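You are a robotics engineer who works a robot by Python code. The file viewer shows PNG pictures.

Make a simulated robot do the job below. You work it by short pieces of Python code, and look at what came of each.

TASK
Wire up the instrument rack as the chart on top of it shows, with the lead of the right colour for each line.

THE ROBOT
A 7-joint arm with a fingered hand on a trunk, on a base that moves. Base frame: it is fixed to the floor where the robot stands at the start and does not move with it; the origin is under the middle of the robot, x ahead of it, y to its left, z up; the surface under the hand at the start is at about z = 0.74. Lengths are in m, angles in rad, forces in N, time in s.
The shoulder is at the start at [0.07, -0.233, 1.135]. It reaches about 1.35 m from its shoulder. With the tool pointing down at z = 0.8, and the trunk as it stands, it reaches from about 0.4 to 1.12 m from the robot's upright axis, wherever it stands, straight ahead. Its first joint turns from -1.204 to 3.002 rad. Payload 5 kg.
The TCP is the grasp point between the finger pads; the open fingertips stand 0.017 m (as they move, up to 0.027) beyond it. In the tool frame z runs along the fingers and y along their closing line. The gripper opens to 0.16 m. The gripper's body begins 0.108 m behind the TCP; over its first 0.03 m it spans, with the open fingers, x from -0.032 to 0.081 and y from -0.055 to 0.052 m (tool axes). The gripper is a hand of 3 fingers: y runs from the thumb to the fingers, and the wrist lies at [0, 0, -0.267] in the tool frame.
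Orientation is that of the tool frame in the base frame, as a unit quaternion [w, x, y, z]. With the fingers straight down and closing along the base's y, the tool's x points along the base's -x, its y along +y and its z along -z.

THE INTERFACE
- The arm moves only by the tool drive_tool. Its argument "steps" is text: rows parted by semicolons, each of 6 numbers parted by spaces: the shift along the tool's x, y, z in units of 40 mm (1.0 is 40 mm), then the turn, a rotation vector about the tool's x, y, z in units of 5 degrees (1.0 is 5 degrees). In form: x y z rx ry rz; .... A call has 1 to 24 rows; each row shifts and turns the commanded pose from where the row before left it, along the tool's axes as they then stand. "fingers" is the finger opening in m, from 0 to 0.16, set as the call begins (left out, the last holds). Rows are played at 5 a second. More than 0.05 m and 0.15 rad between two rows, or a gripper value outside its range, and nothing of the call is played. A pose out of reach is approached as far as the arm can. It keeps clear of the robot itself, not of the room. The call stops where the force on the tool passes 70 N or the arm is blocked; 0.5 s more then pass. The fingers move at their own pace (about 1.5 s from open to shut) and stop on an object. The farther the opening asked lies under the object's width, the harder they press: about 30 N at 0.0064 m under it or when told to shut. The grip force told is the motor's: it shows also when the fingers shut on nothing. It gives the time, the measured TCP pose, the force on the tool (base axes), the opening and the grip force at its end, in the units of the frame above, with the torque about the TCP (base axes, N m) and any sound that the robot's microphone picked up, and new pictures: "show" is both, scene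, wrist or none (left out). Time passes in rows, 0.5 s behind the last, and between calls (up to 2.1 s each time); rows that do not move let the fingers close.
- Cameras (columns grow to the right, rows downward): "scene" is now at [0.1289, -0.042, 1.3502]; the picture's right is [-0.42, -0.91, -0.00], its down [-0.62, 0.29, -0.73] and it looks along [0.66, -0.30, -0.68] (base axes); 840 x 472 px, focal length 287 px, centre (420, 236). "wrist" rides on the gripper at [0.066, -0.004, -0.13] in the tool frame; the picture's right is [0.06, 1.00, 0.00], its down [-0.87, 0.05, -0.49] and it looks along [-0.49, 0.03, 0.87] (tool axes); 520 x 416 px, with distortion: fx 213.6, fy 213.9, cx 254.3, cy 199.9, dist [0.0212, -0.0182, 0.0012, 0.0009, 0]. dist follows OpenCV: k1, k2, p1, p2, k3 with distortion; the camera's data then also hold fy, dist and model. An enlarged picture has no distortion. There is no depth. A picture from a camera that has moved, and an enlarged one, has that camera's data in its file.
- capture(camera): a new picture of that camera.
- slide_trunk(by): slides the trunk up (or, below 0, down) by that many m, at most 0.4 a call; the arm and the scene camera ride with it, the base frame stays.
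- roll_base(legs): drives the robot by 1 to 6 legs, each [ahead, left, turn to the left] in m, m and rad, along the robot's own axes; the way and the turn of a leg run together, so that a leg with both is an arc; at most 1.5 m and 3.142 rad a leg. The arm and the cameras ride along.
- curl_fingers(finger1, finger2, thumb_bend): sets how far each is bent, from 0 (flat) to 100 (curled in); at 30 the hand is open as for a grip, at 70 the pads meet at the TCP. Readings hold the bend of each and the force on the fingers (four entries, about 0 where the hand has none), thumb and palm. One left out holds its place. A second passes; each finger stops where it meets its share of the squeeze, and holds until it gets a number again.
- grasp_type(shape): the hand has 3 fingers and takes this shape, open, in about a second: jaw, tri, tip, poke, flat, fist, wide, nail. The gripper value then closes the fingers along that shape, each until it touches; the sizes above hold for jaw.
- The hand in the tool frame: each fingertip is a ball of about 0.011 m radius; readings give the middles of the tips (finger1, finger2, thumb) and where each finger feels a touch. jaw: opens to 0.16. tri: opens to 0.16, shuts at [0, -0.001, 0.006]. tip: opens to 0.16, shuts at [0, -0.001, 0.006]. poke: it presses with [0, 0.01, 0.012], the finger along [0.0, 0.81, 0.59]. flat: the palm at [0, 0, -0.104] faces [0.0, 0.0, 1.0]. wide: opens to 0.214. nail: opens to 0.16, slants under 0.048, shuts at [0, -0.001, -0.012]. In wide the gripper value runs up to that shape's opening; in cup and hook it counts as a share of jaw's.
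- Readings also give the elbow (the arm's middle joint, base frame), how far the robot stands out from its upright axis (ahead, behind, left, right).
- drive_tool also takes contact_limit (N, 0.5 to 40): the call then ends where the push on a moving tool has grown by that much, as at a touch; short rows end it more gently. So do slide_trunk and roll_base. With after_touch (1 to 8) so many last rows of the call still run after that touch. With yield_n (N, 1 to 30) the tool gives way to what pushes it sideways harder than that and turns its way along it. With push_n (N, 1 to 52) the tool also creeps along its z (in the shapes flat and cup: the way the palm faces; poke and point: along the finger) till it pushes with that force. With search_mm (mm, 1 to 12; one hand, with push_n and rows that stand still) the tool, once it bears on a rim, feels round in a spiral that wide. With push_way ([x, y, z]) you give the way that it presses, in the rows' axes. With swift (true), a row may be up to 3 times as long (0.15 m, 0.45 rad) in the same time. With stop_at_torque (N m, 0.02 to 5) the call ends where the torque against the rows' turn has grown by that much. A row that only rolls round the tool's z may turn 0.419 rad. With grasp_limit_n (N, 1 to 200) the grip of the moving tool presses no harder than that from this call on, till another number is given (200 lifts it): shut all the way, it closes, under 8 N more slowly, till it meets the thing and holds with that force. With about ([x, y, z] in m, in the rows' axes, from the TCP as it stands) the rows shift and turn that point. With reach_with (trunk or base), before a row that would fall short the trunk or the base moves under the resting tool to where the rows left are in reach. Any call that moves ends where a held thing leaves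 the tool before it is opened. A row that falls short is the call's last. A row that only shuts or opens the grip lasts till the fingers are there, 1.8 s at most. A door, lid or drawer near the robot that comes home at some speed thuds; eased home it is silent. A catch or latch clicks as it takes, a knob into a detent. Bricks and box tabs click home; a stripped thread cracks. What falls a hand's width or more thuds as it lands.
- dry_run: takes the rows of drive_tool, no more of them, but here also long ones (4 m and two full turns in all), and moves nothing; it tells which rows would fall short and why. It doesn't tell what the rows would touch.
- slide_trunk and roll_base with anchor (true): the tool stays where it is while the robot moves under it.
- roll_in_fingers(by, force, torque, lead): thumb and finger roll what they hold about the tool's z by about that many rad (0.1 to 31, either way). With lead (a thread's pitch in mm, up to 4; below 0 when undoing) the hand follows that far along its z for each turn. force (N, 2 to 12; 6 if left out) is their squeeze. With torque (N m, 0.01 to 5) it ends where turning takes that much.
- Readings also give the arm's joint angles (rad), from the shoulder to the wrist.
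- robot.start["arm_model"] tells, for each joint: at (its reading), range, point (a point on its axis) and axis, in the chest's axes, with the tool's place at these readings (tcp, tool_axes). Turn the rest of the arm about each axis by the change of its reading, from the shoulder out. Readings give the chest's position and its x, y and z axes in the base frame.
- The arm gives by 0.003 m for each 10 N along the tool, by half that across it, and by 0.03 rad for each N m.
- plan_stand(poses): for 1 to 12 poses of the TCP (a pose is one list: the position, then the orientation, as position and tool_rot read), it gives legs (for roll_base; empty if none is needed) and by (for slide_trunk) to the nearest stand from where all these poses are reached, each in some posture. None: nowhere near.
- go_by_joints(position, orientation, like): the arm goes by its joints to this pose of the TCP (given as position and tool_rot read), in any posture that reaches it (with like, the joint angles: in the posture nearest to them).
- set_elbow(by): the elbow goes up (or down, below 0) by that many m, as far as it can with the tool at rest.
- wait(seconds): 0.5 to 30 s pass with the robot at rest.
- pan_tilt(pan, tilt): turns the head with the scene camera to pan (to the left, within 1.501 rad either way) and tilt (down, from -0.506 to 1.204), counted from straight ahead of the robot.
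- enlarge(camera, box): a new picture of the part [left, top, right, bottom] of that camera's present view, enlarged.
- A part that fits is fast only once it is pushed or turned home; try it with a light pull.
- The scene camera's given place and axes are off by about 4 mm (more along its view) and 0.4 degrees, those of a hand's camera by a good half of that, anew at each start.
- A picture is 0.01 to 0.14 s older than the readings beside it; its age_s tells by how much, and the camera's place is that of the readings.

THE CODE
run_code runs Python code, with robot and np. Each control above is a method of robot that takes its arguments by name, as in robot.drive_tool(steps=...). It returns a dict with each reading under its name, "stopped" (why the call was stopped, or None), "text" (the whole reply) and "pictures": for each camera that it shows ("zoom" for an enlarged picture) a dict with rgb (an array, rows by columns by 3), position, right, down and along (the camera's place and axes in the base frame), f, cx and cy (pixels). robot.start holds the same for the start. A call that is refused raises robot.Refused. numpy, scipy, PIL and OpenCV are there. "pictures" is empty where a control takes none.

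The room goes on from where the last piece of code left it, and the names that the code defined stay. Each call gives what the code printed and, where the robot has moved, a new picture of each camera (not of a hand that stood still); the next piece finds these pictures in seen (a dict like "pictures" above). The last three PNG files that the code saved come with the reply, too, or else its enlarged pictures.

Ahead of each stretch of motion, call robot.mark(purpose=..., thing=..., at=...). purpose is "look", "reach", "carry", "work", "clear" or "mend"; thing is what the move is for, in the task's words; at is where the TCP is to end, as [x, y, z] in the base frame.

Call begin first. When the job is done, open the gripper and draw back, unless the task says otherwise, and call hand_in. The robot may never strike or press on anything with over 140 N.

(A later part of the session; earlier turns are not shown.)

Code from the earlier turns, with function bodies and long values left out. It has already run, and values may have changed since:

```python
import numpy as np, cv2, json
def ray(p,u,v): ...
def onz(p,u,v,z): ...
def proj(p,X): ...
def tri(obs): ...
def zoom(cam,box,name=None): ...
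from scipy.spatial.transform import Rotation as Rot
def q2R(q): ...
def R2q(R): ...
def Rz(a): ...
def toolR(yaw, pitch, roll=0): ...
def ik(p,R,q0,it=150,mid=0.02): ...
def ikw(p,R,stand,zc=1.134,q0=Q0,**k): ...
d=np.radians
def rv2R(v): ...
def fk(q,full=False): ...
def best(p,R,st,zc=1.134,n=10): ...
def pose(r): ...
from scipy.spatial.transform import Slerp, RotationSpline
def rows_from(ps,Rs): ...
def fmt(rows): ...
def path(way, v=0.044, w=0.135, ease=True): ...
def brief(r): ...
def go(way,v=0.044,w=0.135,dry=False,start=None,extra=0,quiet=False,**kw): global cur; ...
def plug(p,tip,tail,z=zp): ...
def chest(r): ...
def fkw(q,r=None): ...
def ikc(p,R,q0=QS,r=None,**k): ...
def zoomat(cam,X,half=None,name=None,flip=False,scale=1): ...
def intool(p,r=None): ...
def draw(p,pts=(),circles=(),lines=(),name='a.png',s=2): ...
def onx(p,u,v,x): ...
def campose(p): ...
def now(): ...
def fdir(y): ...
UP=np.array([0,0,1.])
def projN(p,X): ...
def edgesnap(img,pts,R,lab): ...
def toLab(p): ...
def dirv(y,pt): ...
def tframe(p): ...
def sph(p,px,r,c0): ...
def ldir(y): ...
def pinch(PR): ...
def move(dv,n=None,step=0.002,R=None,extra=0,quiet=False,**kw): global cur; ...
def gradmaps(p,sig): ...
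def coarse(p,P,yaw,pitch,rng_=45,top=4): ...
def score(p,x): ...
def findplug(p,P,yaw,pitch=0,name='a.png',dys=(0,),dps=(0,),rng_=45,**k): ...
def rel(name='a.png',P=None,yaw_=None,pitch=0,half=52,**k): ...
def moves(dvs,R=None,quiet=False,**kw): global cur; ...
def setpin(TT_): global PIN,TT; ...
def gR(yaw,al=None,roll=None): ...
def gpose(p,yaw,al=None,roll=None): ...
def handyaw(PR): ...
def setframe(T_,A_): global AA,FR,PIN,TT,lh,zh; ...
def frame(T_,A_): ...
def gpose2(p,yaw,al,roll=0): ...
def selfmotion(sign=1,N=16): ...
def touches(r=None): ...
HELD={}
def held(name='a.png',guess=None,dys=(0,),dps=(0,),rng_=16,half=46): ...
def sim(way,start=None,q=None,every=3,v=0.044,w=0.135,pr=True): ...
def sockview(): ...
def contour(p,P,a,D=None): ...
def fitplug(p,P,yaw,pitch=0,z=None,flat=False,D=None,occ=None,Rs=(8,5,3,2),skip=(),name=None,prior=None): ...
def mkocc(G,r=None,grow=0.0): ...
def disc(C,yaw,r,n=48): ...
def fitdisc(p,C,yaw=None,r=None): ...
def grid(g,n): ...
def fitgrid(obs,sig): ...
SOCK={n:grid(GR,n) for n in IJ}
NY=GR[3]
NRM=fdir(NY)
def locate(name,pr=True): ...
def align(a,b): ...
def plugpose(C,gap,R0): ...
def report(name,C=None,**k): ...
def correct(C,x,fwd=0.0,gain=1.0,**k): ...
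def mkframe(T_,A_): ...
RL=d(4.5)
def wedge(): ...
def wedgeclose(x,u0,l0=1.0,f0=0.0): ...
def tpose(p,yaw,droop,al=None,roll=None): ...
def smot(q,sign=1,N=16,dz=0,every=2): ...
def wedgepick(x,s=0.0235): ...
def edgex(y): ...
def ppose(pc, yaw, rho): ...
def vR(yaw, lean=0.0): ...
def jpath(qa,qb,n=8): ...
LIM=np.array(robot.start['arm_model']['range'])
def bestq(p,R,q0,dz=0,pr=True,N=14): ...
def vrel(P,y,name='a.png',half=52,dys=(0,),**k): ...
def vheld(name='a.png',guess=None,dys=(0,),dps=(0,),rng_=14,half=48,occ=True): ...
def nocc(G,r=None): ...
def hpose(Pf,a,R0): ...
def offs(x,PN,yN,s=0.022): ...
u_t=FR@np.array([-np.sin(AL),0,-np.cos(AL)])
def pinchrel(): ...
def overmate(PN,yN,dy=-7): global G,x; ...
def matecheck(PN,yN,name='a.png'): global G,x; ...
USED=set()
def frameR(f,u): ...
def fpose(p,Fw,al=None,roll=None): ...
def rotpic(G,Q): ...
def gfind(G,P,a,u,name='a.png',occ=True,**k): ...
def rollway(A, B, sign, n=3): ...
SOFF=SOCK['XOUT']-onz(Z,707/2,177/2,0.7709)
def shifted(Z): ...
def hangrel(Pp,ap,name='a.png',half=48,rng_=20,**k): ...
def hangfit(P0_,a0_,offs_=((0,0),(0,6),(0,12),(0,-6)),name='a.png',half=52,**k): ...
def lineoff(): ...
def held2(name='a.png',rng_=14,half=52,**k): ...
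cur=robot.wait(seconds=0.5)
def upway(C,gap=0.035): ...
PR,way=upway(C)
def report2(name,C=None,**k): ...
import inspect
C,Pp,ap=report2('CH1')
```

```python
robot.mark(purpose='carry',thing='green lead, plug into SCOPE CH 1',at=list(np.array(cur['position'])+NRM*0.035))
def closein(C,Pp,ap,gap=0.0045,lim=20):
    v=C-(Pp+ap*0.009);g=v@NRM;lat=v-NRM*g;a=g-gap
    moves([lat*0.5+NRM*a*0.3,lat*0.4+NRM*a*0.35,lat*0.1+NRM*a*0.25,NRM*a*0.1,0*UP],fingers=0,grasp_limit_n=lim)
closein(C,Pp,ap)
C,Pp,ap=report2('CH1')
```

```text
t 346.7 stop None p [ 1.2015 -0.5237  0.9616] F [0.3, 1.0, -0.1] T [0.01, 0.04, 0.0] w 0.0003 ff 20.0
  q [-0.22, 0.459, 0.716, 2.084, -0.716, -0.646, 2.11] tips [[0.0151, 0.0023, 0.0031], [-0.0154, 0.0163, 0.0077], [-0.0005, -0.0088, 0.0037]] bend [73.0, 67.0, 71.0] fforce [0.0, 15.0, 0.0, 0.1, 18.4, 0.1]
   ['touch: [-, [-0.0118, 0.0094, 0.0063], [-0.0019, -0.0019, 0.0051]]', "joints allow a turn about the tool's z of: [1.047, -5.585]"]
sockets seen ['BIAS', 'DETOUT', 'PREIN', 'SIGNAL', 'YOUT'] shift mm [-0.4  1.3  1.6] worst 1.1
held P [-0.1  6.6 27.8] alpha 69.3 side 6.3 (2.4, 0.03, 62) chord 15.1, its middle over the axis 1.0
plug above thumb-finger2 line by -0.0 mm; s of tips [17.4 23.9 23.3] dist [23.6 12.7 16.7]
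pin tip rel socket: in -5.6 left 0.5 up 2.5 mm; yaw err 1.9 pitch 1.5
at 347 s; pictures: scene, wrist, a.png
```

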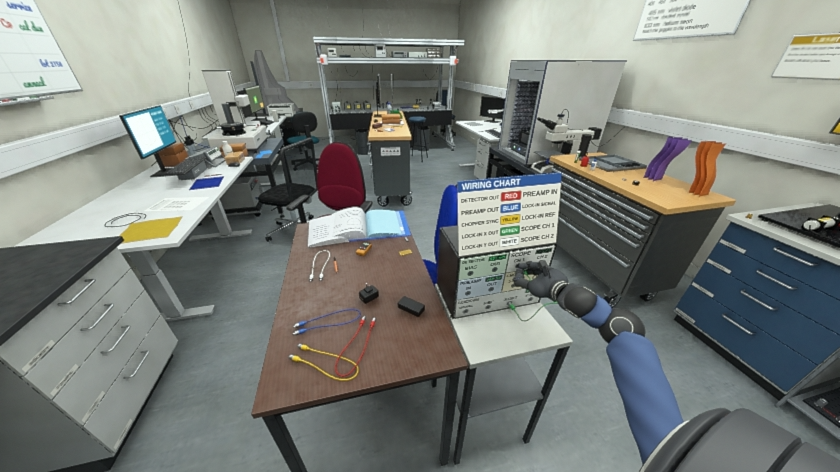

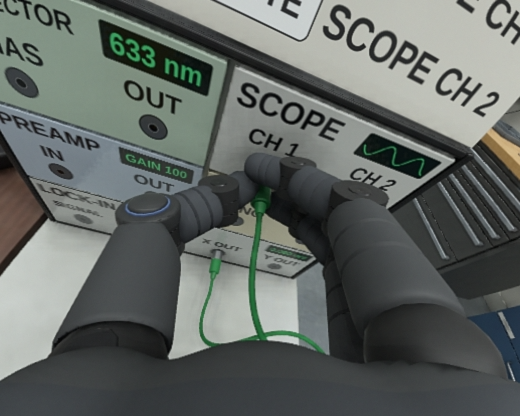

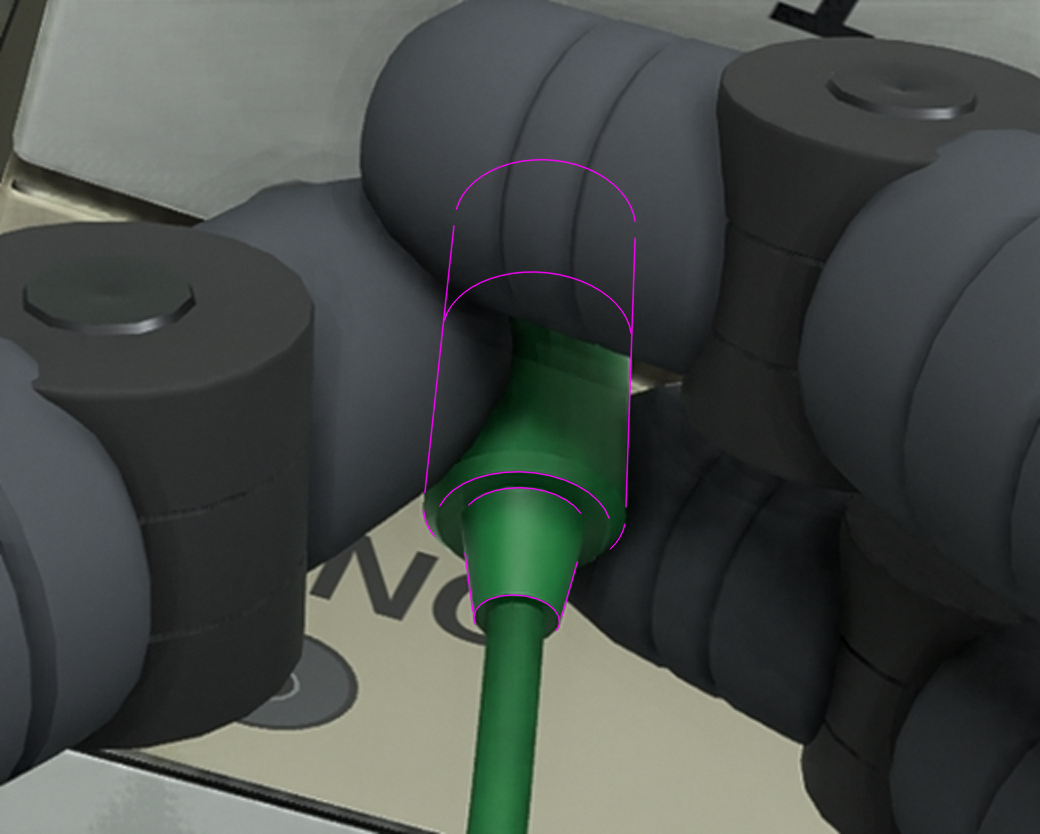

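```python
for i in range(2):
    C,Pp,ap=report2('CH1');print(C,Pp,now()[0])
print(cur['position'],cur['tool_rot'])
```

```text
sockets seen ['BIAS', 'DETOUT', 'PREIN', 'SIGNAL', 'YOUT'] shift mm [-0.4  1.3  1.6] worst 1.1
held P [ 0.   6.6 27.9] alpha 69.1 side 6.4 (2.38, 0.09, 61) chord 15.1, its middle over the axis 1.0
plug above thumb-finger2 line by -0.1 mm; s of tips [17.4 24.1 23.4] dist [23.7 12.7 16.7]
pin tip rel socket: in -5.5 left 0.6 up 2.6 mm; yaw err 2.0 pitch 1.8
[ 1.2101 -0.4825  0.9524] [ 1.2089 -0.4969  0.9547] [ 1.2    -0.523   0.9626]
sockets seen ['BIAS', 'DETOUT', 'PREIN', 'SIGNAL', 'YOUT'] shift mm [-0.4  1.3  1.6] worst 1.1
held P [-0.   6.6 28. ] alpha 69.1 side 6.4 (2.33, 0.11, 60) chord 15.1, its middle over the axis 1.1
plug above thumb-finger2 line by -0.1 mm; s of tips [17.5 24.1 23.4] dist [23.7 12.7 16.8]
pin tip rel socket: in -5.4 left 0.5 up 2.5 mm; yaw err 1.9 pitch 1.7
[ 1.2101 -0.4825  0.9524] [ 1.2089 -0.4969  0.9546] [ 1.2    -0.523   0.9626]
[1.2015, -0.5237, 0.9616] [-0.314, 0.518, 0.638, 0.476]
at 347 s; pictures: a.png
```

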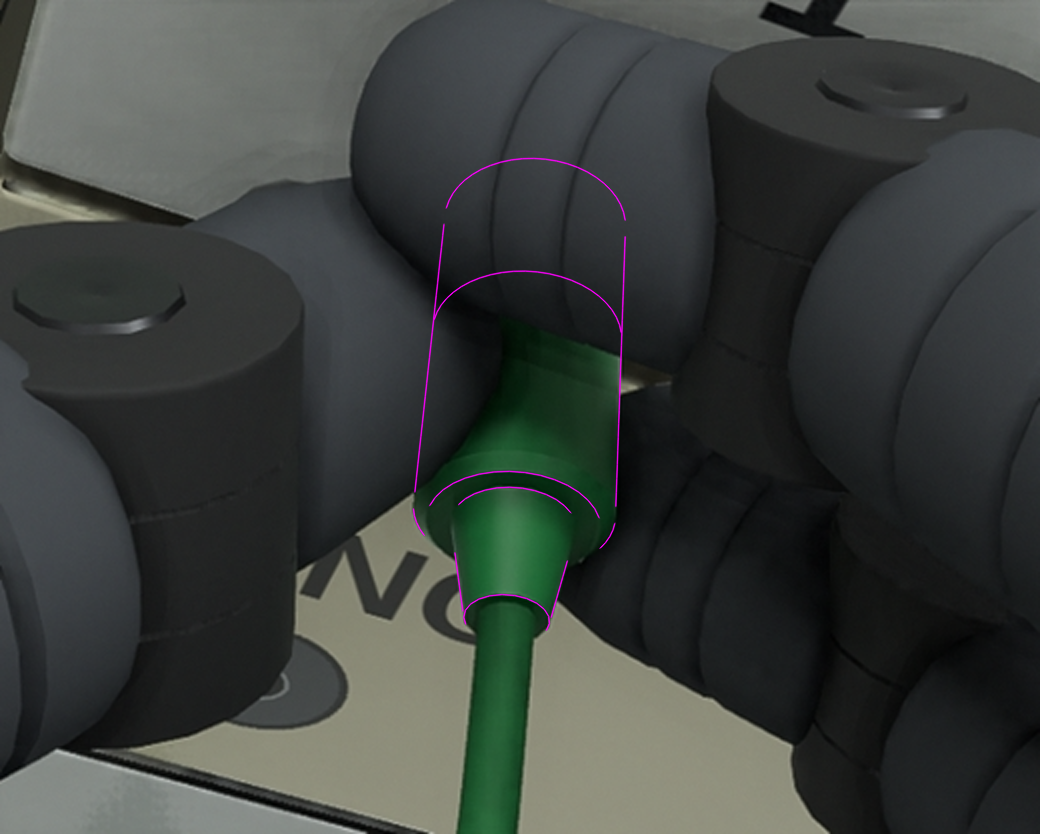

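```python
moves([-UP*0.0013+NRM*0.001-ldir(NY)*0.0002,-UP*0.0008+NRM*0.001-ldir(NY)*0.0001,0*UP])
C,Pp,ap=report2('CH1')
```

```text
t 347.6 stop None p [ 1.2015 -0.5223  0.9606] F [0.4, -0.5, -0.1] T [0.01, 0.0, 0.01] w 0.0003 ff 20.4
  q [-0.216, 0.459, 0.714, 2.079, -0.712, -0.646, 2.105] tips [[0.0151, 0.0023, 0.0031], [-0.0154, 0.0163, 0.0077], [-0.0005, -0.0088, 0.0037]] bend [73.0, 67.0, 71.0] fforce [0.0, 15.0, 0.0, 0.0, 18.4, 0.0]
   ['touch: [-, [-0.0118, 0.0103, 0.0065], [-0.0025, -0.0014, 0.0057]]', "joints allow a turn about the tool's z of: [1.047, -5.585]"]
sockets seen ['BIAS', 'DETOUT', 'PREIN', 'SIGNAL', 'YOUT'] shift mm [0.6 0.4 0.5] worst 0.8
held P [-0.   6.6 28. ] alpha 69.2 side 6.3 (2.32, 0.05, 60) chord 15.0, its middle over the axis 1.0
plug above thumb-finger2 line by -0.1 mm; s of tips [17.5 24.  23.4] dist [23.7 12.7 16.7]
pin tip rel socket: in -3.3 left 0.4 up 0.7 mm; yaw err 2.0 pitch 1.7
at 348 s; pictures: scene, wrist, a.png
```

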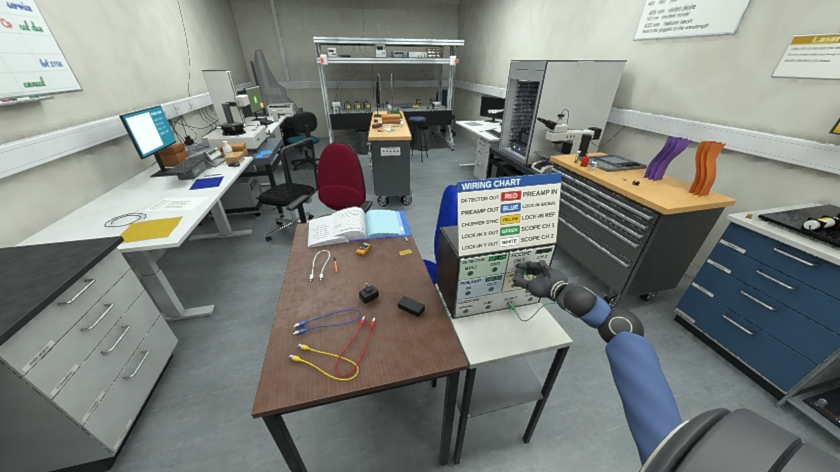

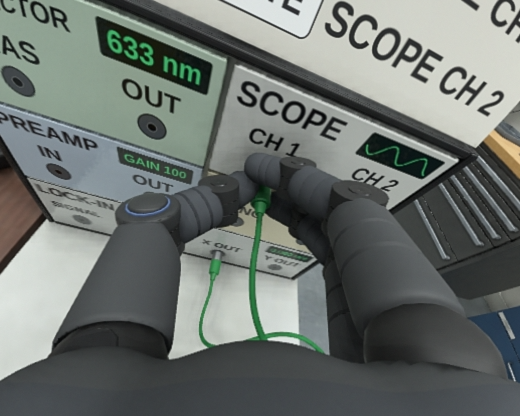

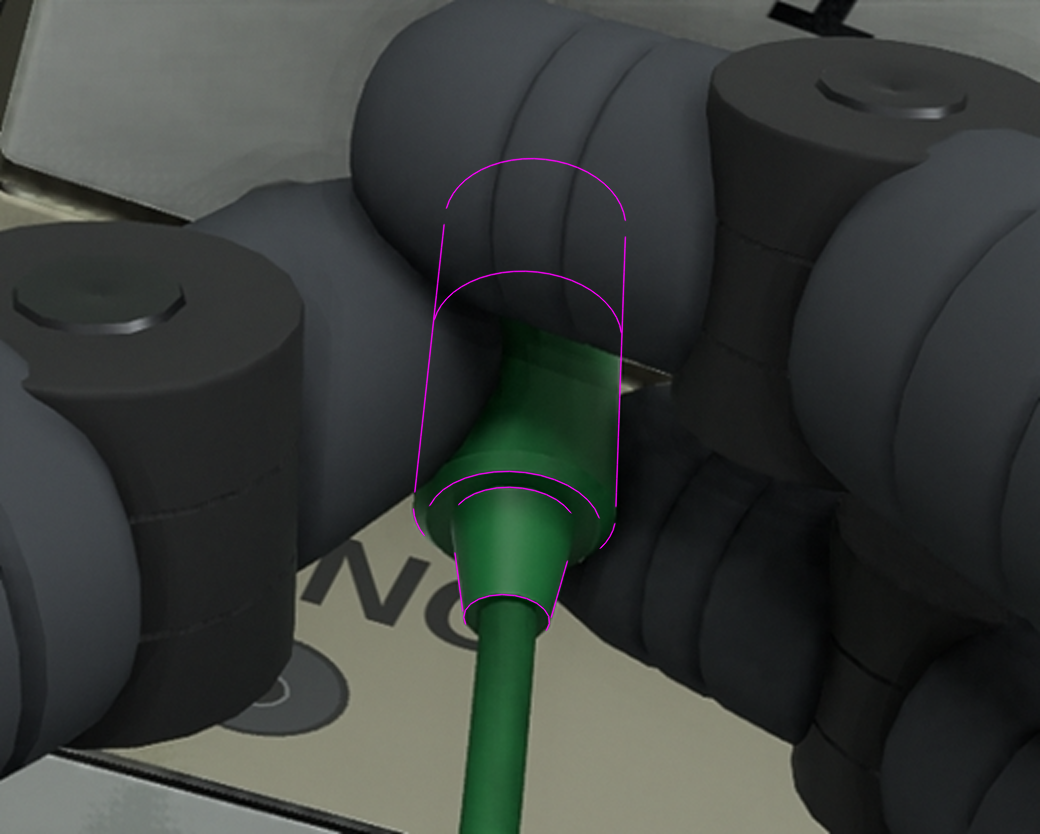

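```python
robot.mark(purpose='work',thing='press the green plug into SCOPE CH 1',at=list(np.array(cur['position'])+NRM*0.016))
move(NRM*0.014-UP*0.0004,step=0.001,contact_limit=9)
C,Pp,ap=report2('CH1')
```

```text
t 351.0 stop stopped in row 14: the force on the tool changed by as much as was asked; the commanded pose now lies on the row's line, as far along as the tool got p [ 1.2033 -0.5128  0.958 ] F [-0.3, -3.1, -0.8] T [0.02, -0.04, -0.02] w 0.0002 ff 19.9
  q [-0.201, 0.464, 0.702, 2.063, -0.709, -0.651, 2.1] tips [[0.0151, 0.0023, 0.0031], [-0.0153, 0.0172, 0.0075], [-0.0005, -0.0088, 0.0037]] bend [73.0, 67.0, 71.0] fforce [0.0, 16.7, 0.0, 0.0, 20.5, 0.0]
   ['touch: [-, [-0.0119, 0.0096, 0.0062], [-0.0019, -0.0024, 0.0045]]', "joints allow a turn about the tool's z of: [1.222, -5.585]", "stopped in row 14: the force on the tool changed by as much as was asked; the commanded pose now lies on the row's line, as far along as the tool got"]
sockets seen ['DETOUT', 'PREIN', 'SIGNAL', 'YOUT'] shift mm [ 0.2  0.4 -0.1] worst 0.5
held P [-0.1  6.7 27.8] alpha 68.6 side 5.5 (2.41, 0.06, 65) chord 15.7, its middle over the axis 1.3
plug above thumb-finger2 line by -0.7 mm; s of tips [17.3 23.8 23.4] dist [23.7 13.7 16.5]
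pin tip rel socket: in 4.9 left -0.3 up -0.6 mm; yaw err 0.9 pitch 1.9
at 351 s; pictures: scene, wrist, a.png
```

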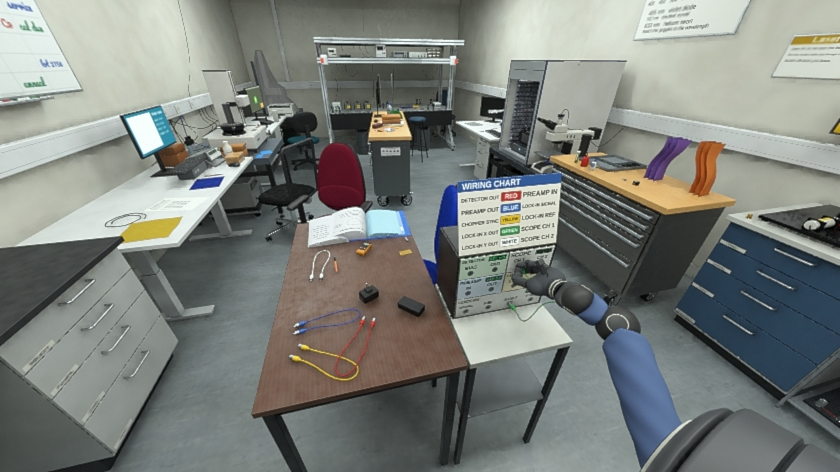

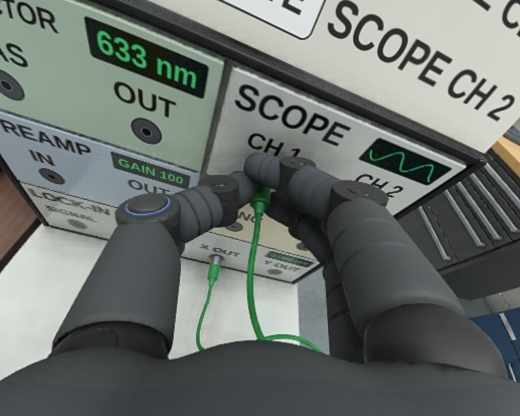

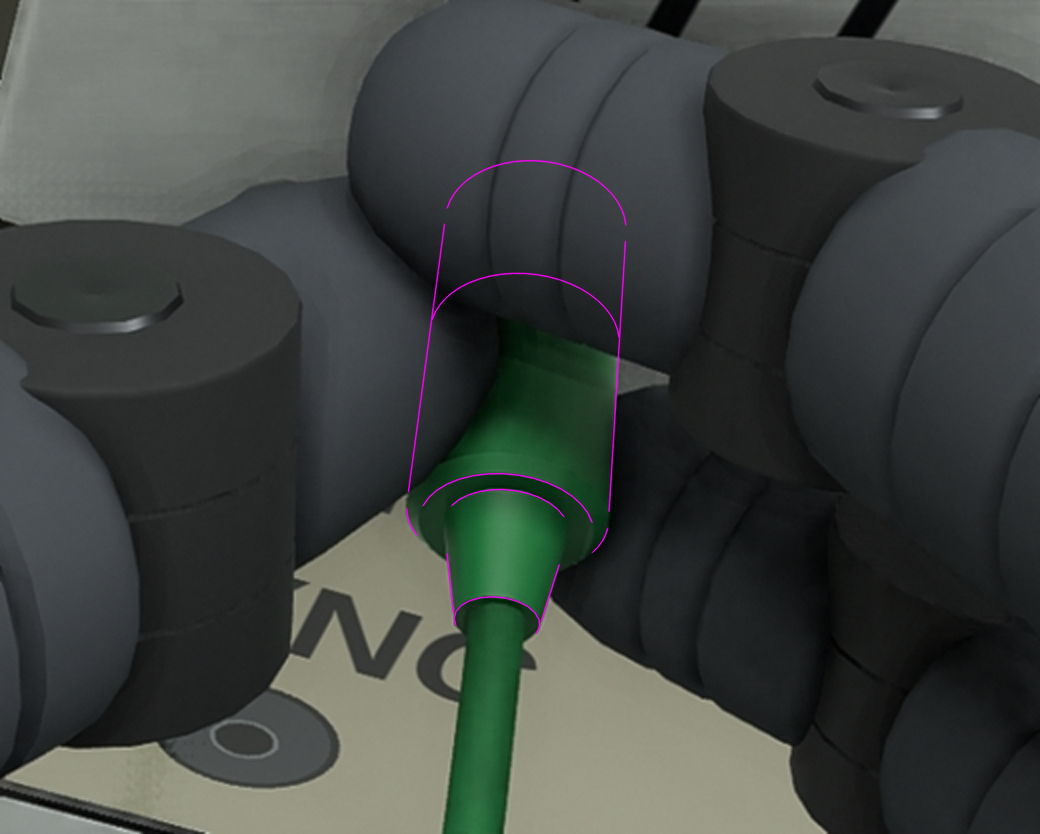

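```python
move(NRM*0.008,step=0.001,contact_limit=11)
C,Pp,ap=report2('CH1')
```

```text
t 352.9 stop None p [ 1.2035 -0.509   0.9592] F [-0.9, -11.1, -0.9] T [-0.05, 0.04, -0.1] w 0.0001 ff 19.9
  q [-0.19, 0.468, 0.693, 2.056, -0.705, -0.66, 2.096] tips [[0.0151, 0.0023, 0.0031], [-0.0153, 0.0172, 0.0075], [-0.0005, -0.0088, 0.0037]] bend [73.0, 67.0, 71.0] fforce [0.0, 18.6, 0.0, 0.1, 21.7, 0.0]
   ['touch: [-, [-0.0122, 0.0101, 0.0057], [-0.0017, -0.0025, 0.0047]]', "joints allow a turn about the tool's z of: [1.222, -5.585]", 'heard: snap']
sockets seen ['DETOUT', 'PREIN', 'SYNC', 'SIGNAL', 'YOUT'] shift mm [ 1.2  0.1 -0.7] worst 1.2
held P [-0.7  6.9 27.4] alpha 69.1 side 4.3 (2.39, 0.22, 69) chord 16.4, its middle over the axis 1.4
plug above thumb-finger2 line by -0.7 mm; s of tips [17.2 22.9 23.2] dist [23.8 13.8 16.4]
pin tip rel socket: in 9.3 left -0.2 up -0.6 mm; yaw err -0.3 pitch 1.1
at 353 s; pictures: scene, wrist, a.png
```

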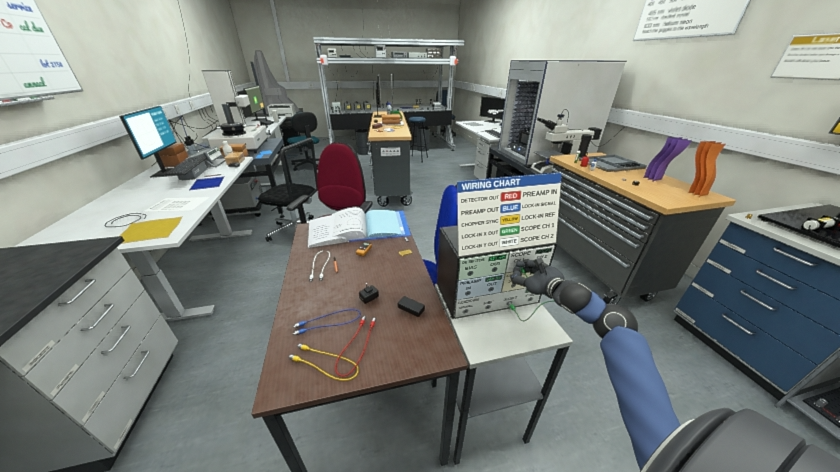

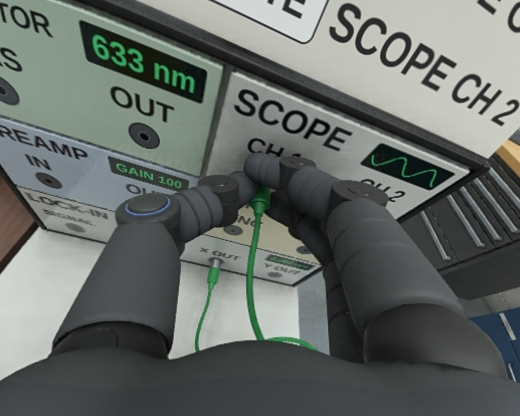

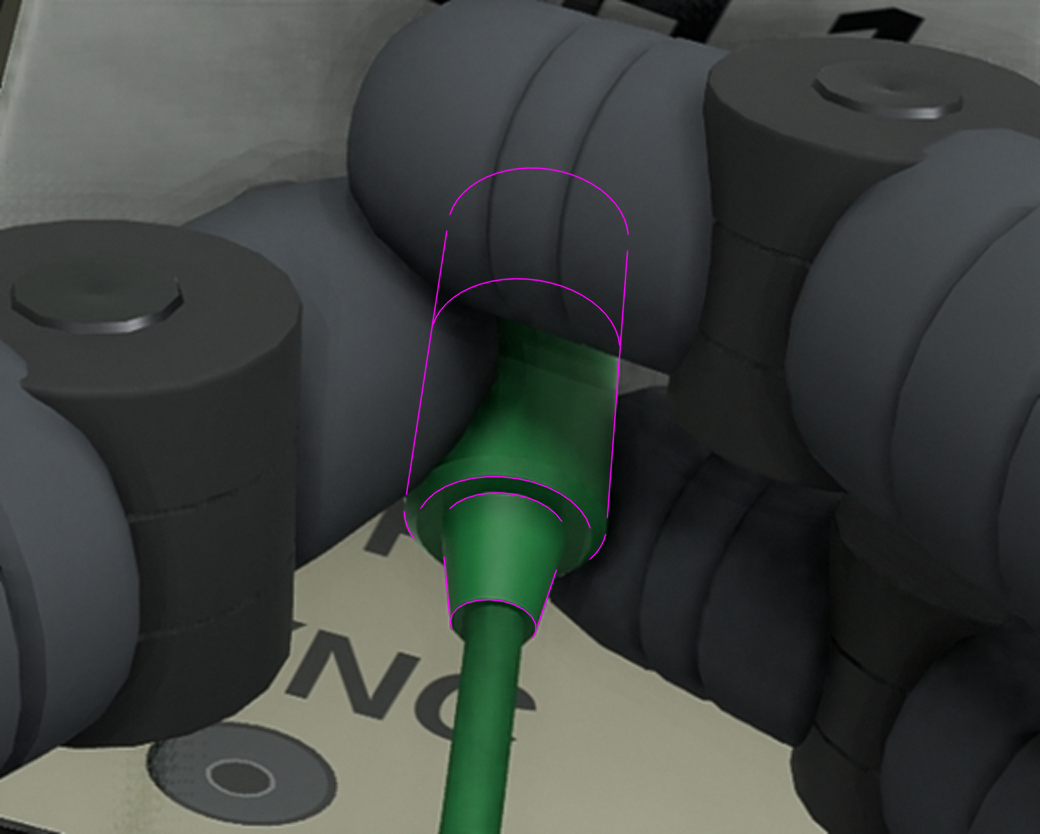

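```python
robot.mark(purpose='work',thing='light pull on the green plug in SCOPE CH 1',at=list(np.array(cur['position'])-NRM*0.003))
move(-NRM*0.0062,n=4,extra=2)
C,Pp,ap=report2('CH1')
```

```text
t 354.1 stop None p [ 1.2021 -0.5087  0.9602] F [2.3, 5.4, 0.2] T [0.06, -0.02, -0.01] w 0.0 ff 20.2
  q [-0.195, 0.464, 0.698, 2.061, -0.705, -0.653, 2.096] tips [[0.015, 0.0019, 0.0036], [-0.0153, 0.0172, 0.0075], [0.0001, -0.0101, 0.0043]] bend [73.0, 67.0, 71.0] fforce [0.0, 15.4, 0.1, 0.0, 17.2, 0.1]
   ['mean force: [1.56, 5.82, -0.07]', 'touch: [-, [-0.0123, 0.0104, 0.0064], [-0.0021, -0.0021, 0.0054]]', "joints allow a turn about the tool's z of: [1.222, -5.585]"]
sockets seen ['DETOUT', 'PREIN', 'SYNC', 'SIGNAL', 'YOUT'] shift mm [1.6 0.3 1.4] worst 1.2
held P [-0.6  7.  28.4] alpha 70.1 side 3.8 (2.27, 0.15, 76) chord 16.2, its middle over the axis 0.9
plug above thumb-finger2 line by -0.3 mm; s of tips [18.2 23.8 23.7] dist [23.5 13.9 17.7]
pin tip rel socket: in 9.2 left -0.1 up -0.5 mm; yaw err -0.3 pitch 0.3
at 354 s; pictures: scene, wrist, a.png
```

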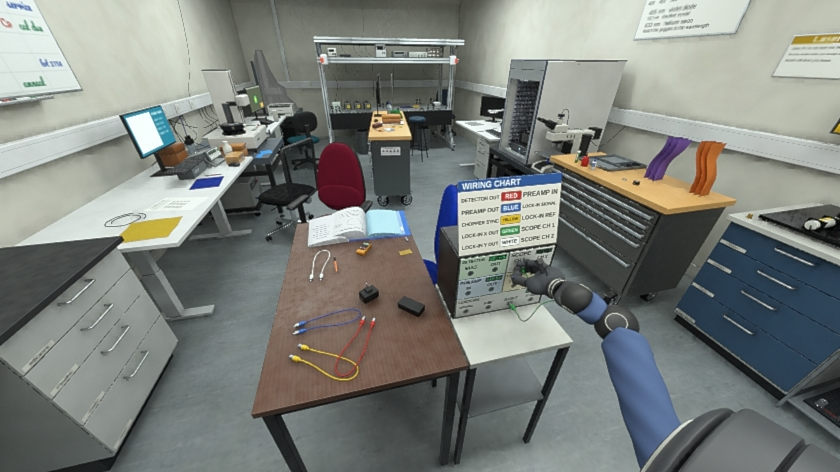

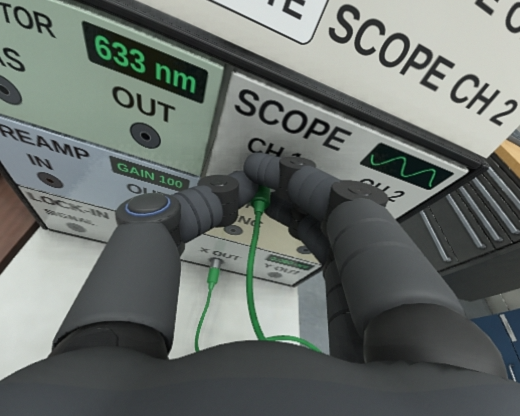

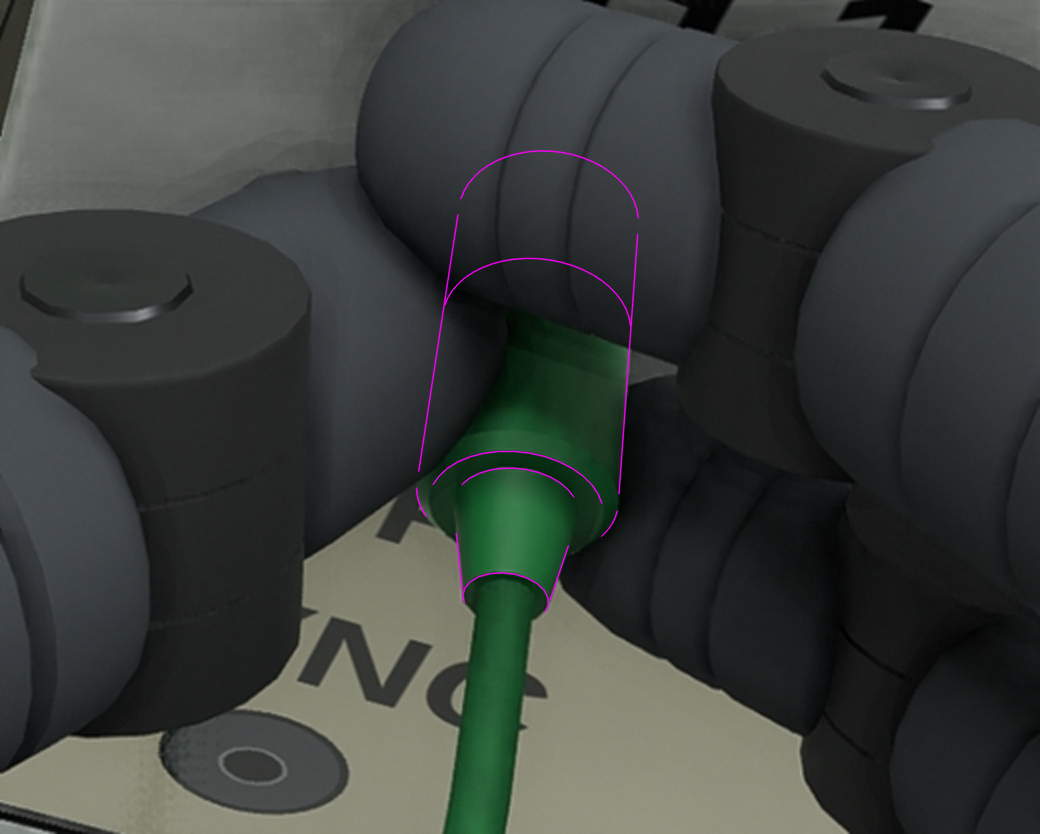

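```python
USED.add('CH1')
def letgo(what,back=True):
    p=np.array(cur['position'])
    robot.mark(purpose='clear',thing=what,at=list(p-0.10*NRM+0.08*UP))
    moves([NRM*0.002,0*UP,0*UP],fingers=0.025,quiet=True)
    PR=now()
    if back: go([(PR[0]-0.02*NRM+0.022*UP,PR[1]),(PR[0]-0.10*NRM+0.08*UP,PR[1])],start=PR)
letgo('green plug in SCOPE CH 1')
Z=zoom('scene',[270,290,400,400],'b.png')
Z2=zoom('scene',[440,240,600,350],'c.png')
```

```text
t 356.5 stop None p [ 1.1963 -0.6094  1.0362] F [-0.3, 0.3, -0.7] T [-0.02, -0.03, 0.02] w 0.0259 ff 0.2
  q [-0.347, 0.52, 0.892, 2.286, -0.92, -0.642, 2.409] tips [[0.0144, 0.0222, 0.0059], [-0.0152, 0.0233, 0.0059], [-0.0004, -0.0238, 0.0053]] bend [64.0, 64.0, 64.0] fforce [0.1, 0.1, 0.0, 0.0, 0.1, 0.1]
   ["joints allow a turn about the tool's z of: [0.524, -5.585]"]
  err [ 0.0007 -0.0003 -0.004 ] [-0.13 -0.05  0.03]
at 356 s; pictures: scene, wrist, b.png, c.png
```

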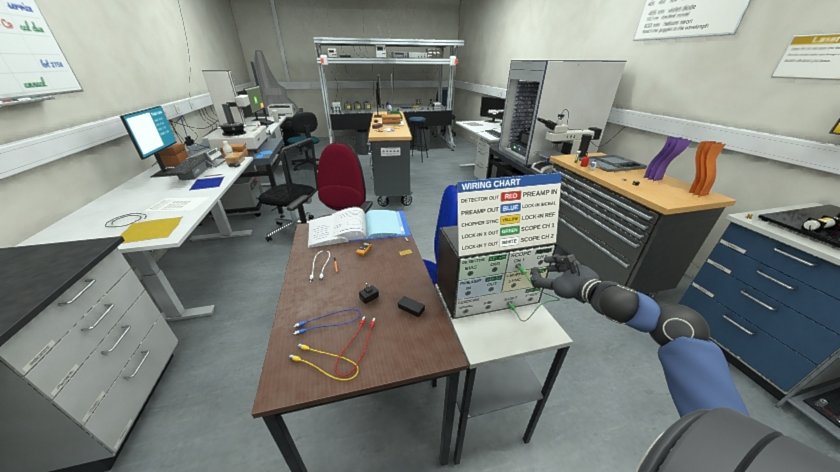

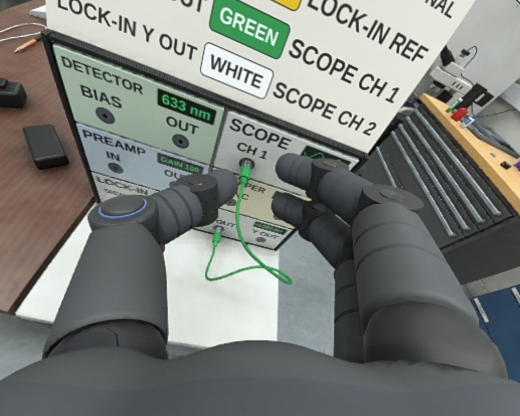

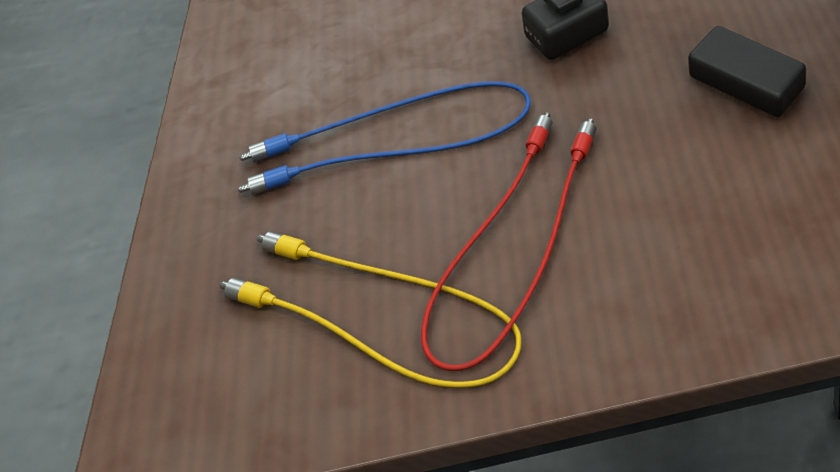

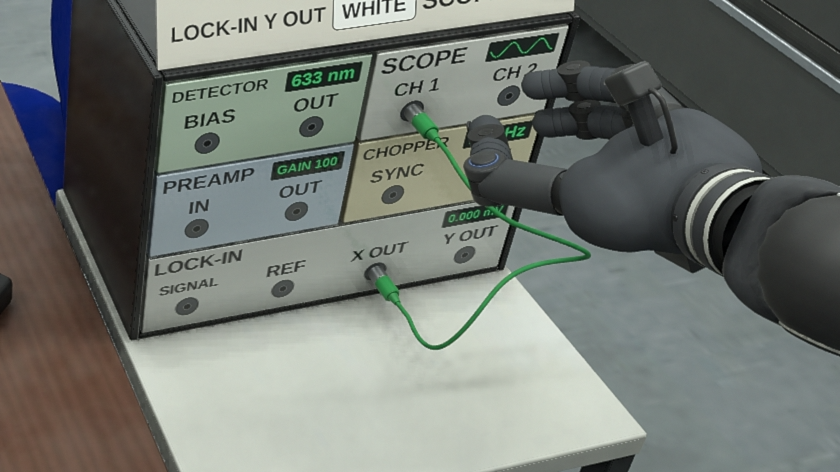

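```python
YP=[]
for k,(t,yw) in enumerate((((0.399,-0.458),146),((0.424,-0.421),146))):
    y=d(yw);P=np.r_[t,0.7462]-0.009*fdir(y)
    Zs=zoomat('scene',P-0.02*fdir(y),half=14)
    x,q=findplug(Zs,P,y,0,flat=True,name='ab'[k]+'.png',dys=(-8,0,8),rng_=30)
    print(x[:3],np.degrees(x[3:]),q);YP.append(x)
print(SOFF)
```

```text
[ 0.4083 -0.4679  0.7529] [145.3485   0.0011] (4.3, 0.1, 159)
[ 0.4331 -0.4322  0.7528] [145.3994   0.0013] (4.33, 0.06, 160)
[ 0.0119  0.0028 -0.    ]
at 356 s; pictures: a.png, b.png
```

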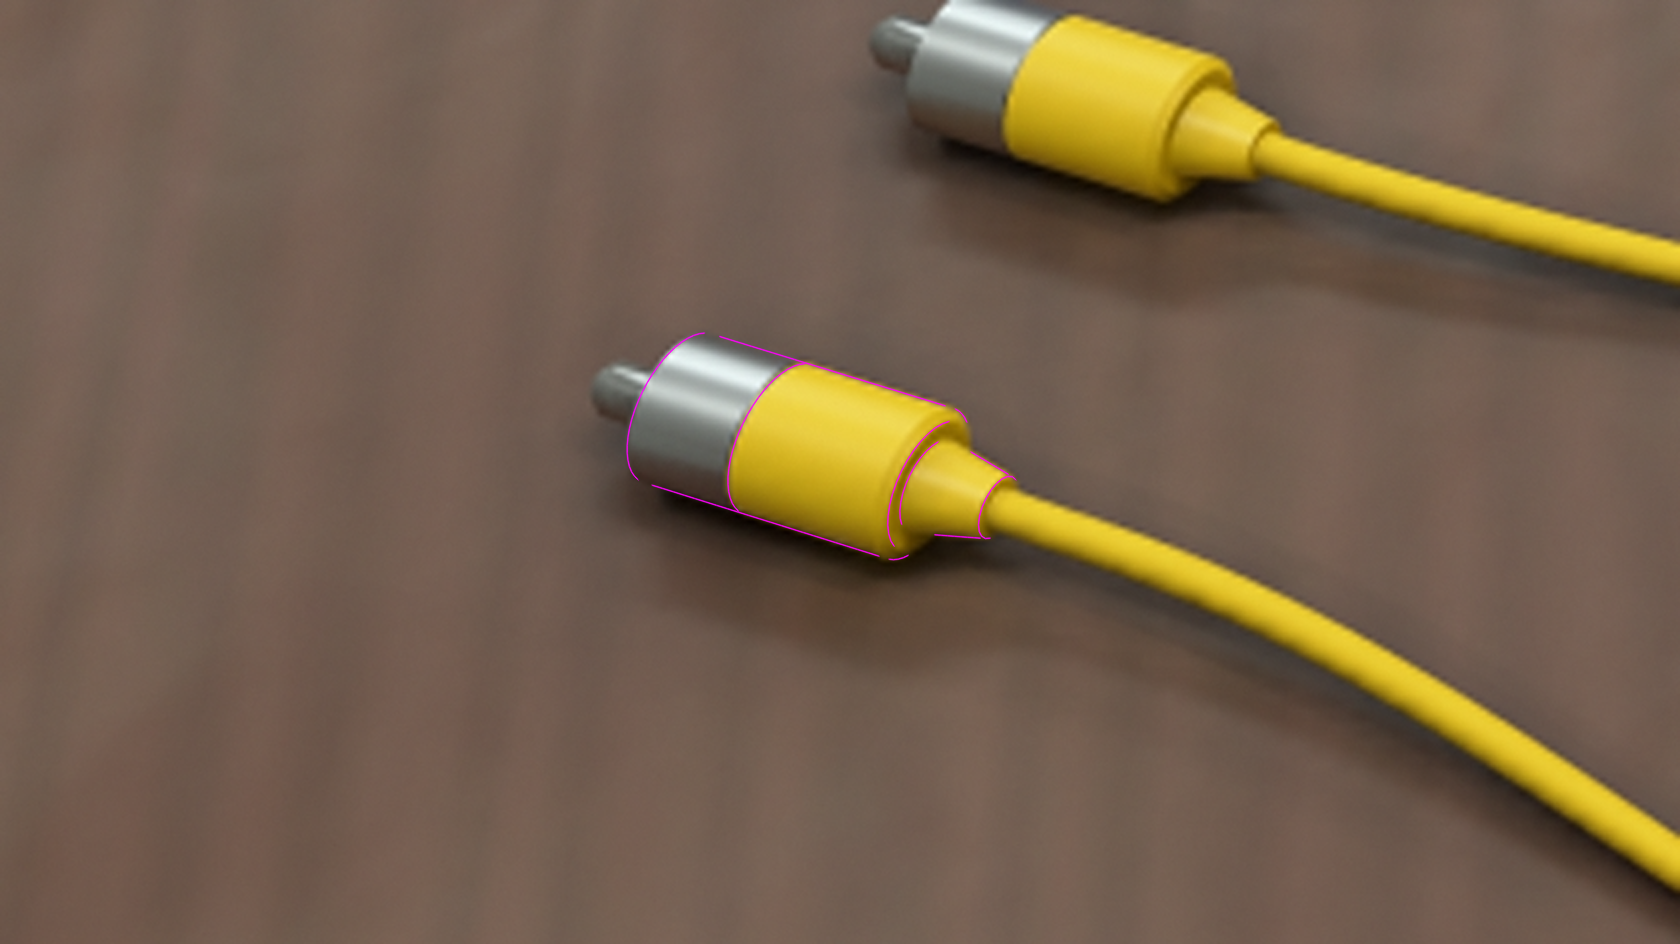

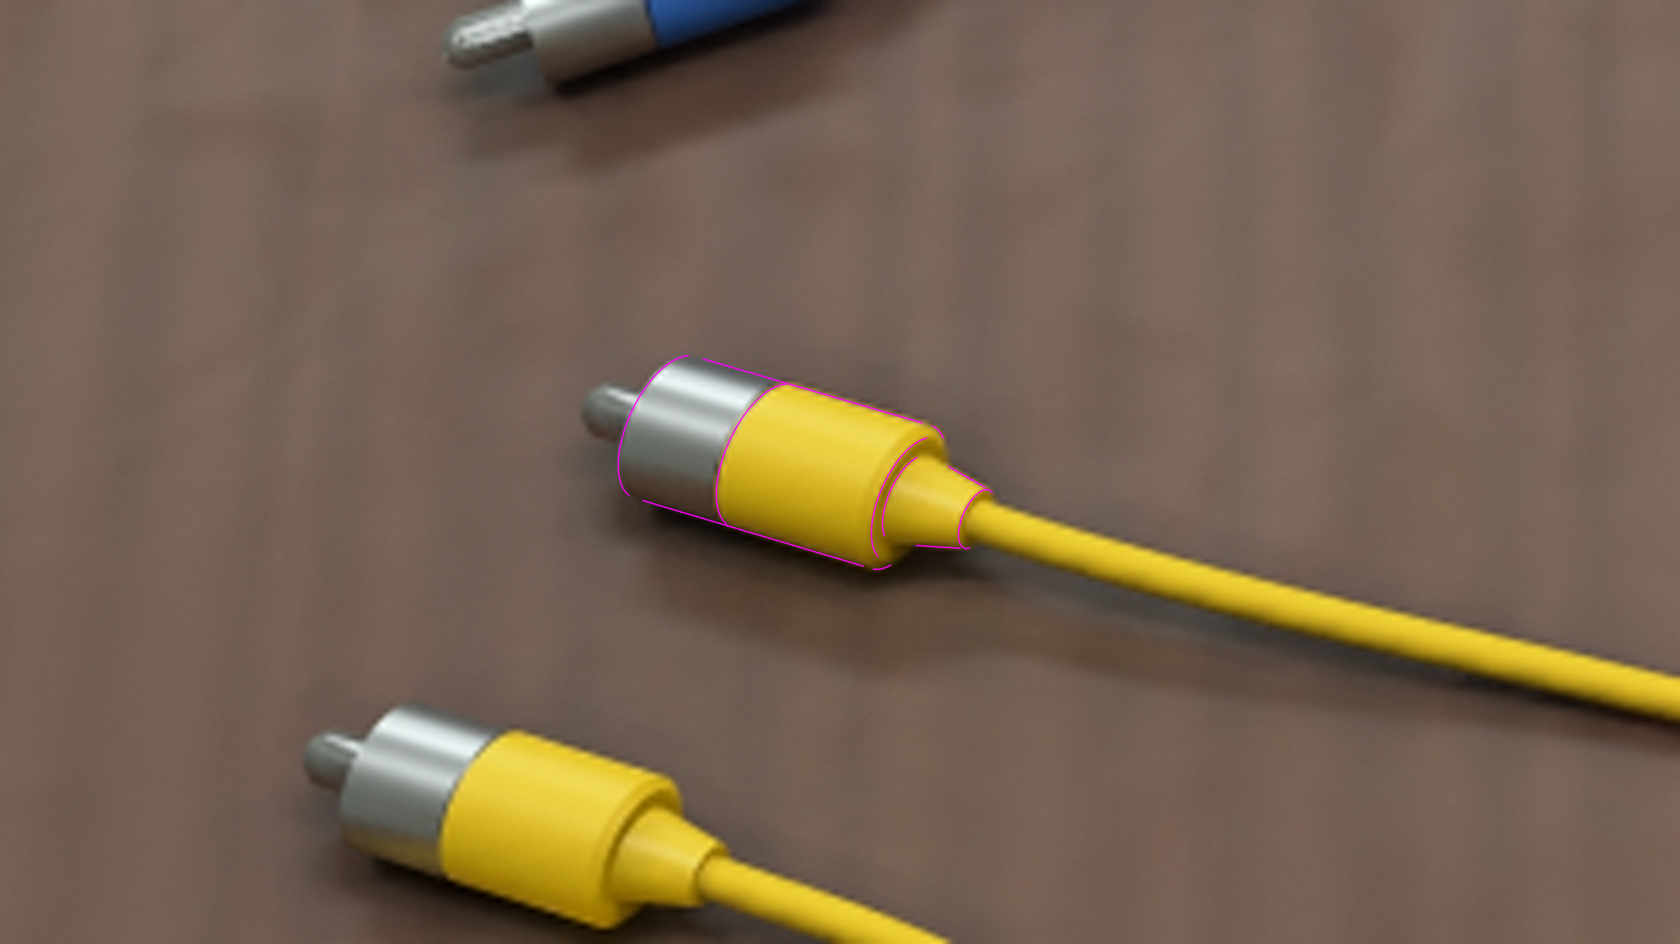

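```python
def ondesk(x,cam):
    o=cam['position'];v=x[:3]-o;return o+v*(0.7462-o[2])/v[2]+SOFF
P1=ondesk(YP[0],Zs);P2=ondesk(YP[1],Zs);y1=YP[0][3];y2_=YP[1][3];print(P1,P2)
PR=now();hov=gpose(P1-0.058*fdir(y1)+0.032*UP,y1)
S=Slerp([0,1],Rot.from_matrix([PR[1],hov[1]]))
way=[(np.array([1.06,-0.655,1.035]),S(0.15).as_matrix()),(np.array([0.72,-0.62,0.93]),S(0.65).as_matrix()),(hov[0]-0.06*fdir(y1)+0.04*UP,S(0.97).as_matrix()),hov]
q=sim(way,start=PR,every=2);print(LIM)
go(way,start=PR,dry=True)
```

```text
[ 0.4184 -0.4595  0.7462] [ 0.4434 -0.4236  0.7462]
2 tcp [ 1.14 -0.64  1.04] q [-0.39  0.48  0.88  2.38 -0.94 -0.61  2.42] elbow [ 1.13 -1.3   0.88] wrist [ 1.13 -0.89  1.13] 
4 tcp [ 1.05 -0.65  1.03] q [-0.4   0.44  0.81  2.47 -0.95 -0.62  2.4 ] elbow [ 1.11 -1.32  0.87] wrist [ 1.07 -0.9   1.13] 
6 tcp [ 0.97 -0.65  1.02] q [-0.36  0.4   0.68  2.51 -0.95 -0.62  2.32] elbow [ 1.09 -1.3   0.85] wrist [ 1.02 -0.9   1.11] 
8 tcp [ 0.88 -0.64  1.  ] q [-0.32  0.33  0.54  2.49 -0.94 -0.63  2.18] elbow [ 1.05 -1.29  0.83] wrist [ 0.96 -0.88  1.09] 
10 tcp [ 0.8  -0.63  0.96] q [-0.27  0.26  0.41  2.44 -0.93 -0.64  2.02] elbow [ 1.   -1.27  0.81] wrist [ 0.91 -0.86  1.05] 
12 tcp [ 0.72 -0.62  0.93] q [-0.22  0.19  0.28  2.37 -0.93 -0.63  1.87] elbow [ 0.96 -1.25  0.79] wrist [ 0.86 -0.83  1.02] 
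14 tcp [ 0.65 -0.6   0.9 ] q [-0.14  0.15  0.16  2.25 -0.93 -0.63  1.73] elbow [ 0.92 -1.22  0.78] wrist [ 0.81 -0.79  0.99] 
16 tcp [ 0.58 -0.56  0.86] q [-0.05  0.11  0.07  2.1  -0.93 -0.6   1.61] elbow [ 0.89 -1.17  0.78] wrist [ 0.76 -0.74  0.96] 
18 tcp [ 0.51 -0.53  0.82] q [ 0.04  0.09 -0.01  1.91 -0.93 -0.56  1.5 ] elbow [ 0.87 -1.12  0.78] wrist [ 0.71 -0.68  0.92] 
20 tcp [ 0.47 -0.5   0.79] q [ 0.1   0.05 -0.06  1.77 -0.87 -0.53  1.39] elbow [ 0.84 -1.09  0.78] wrist [ 0.67 -0.64  0.88] 
[[-1.1519  2.9671]
 [-0.4014  2.5656]
 [-2.5656  2.5656]
 [ 0.0349  2.5133]
 [-1.4661  1.4661]
 [-2.0071  2.0071]
 [-3.002   3.002 ]]
20 rows: every row is in reach
fingertips at the last pose, as now bent (base frame): [[0.462, -0.476, 0.807], [0.478, -0.47, 0.782], [0.453, -0.512, 0.776]]
at 356 s; pictures: scene, wrist
```

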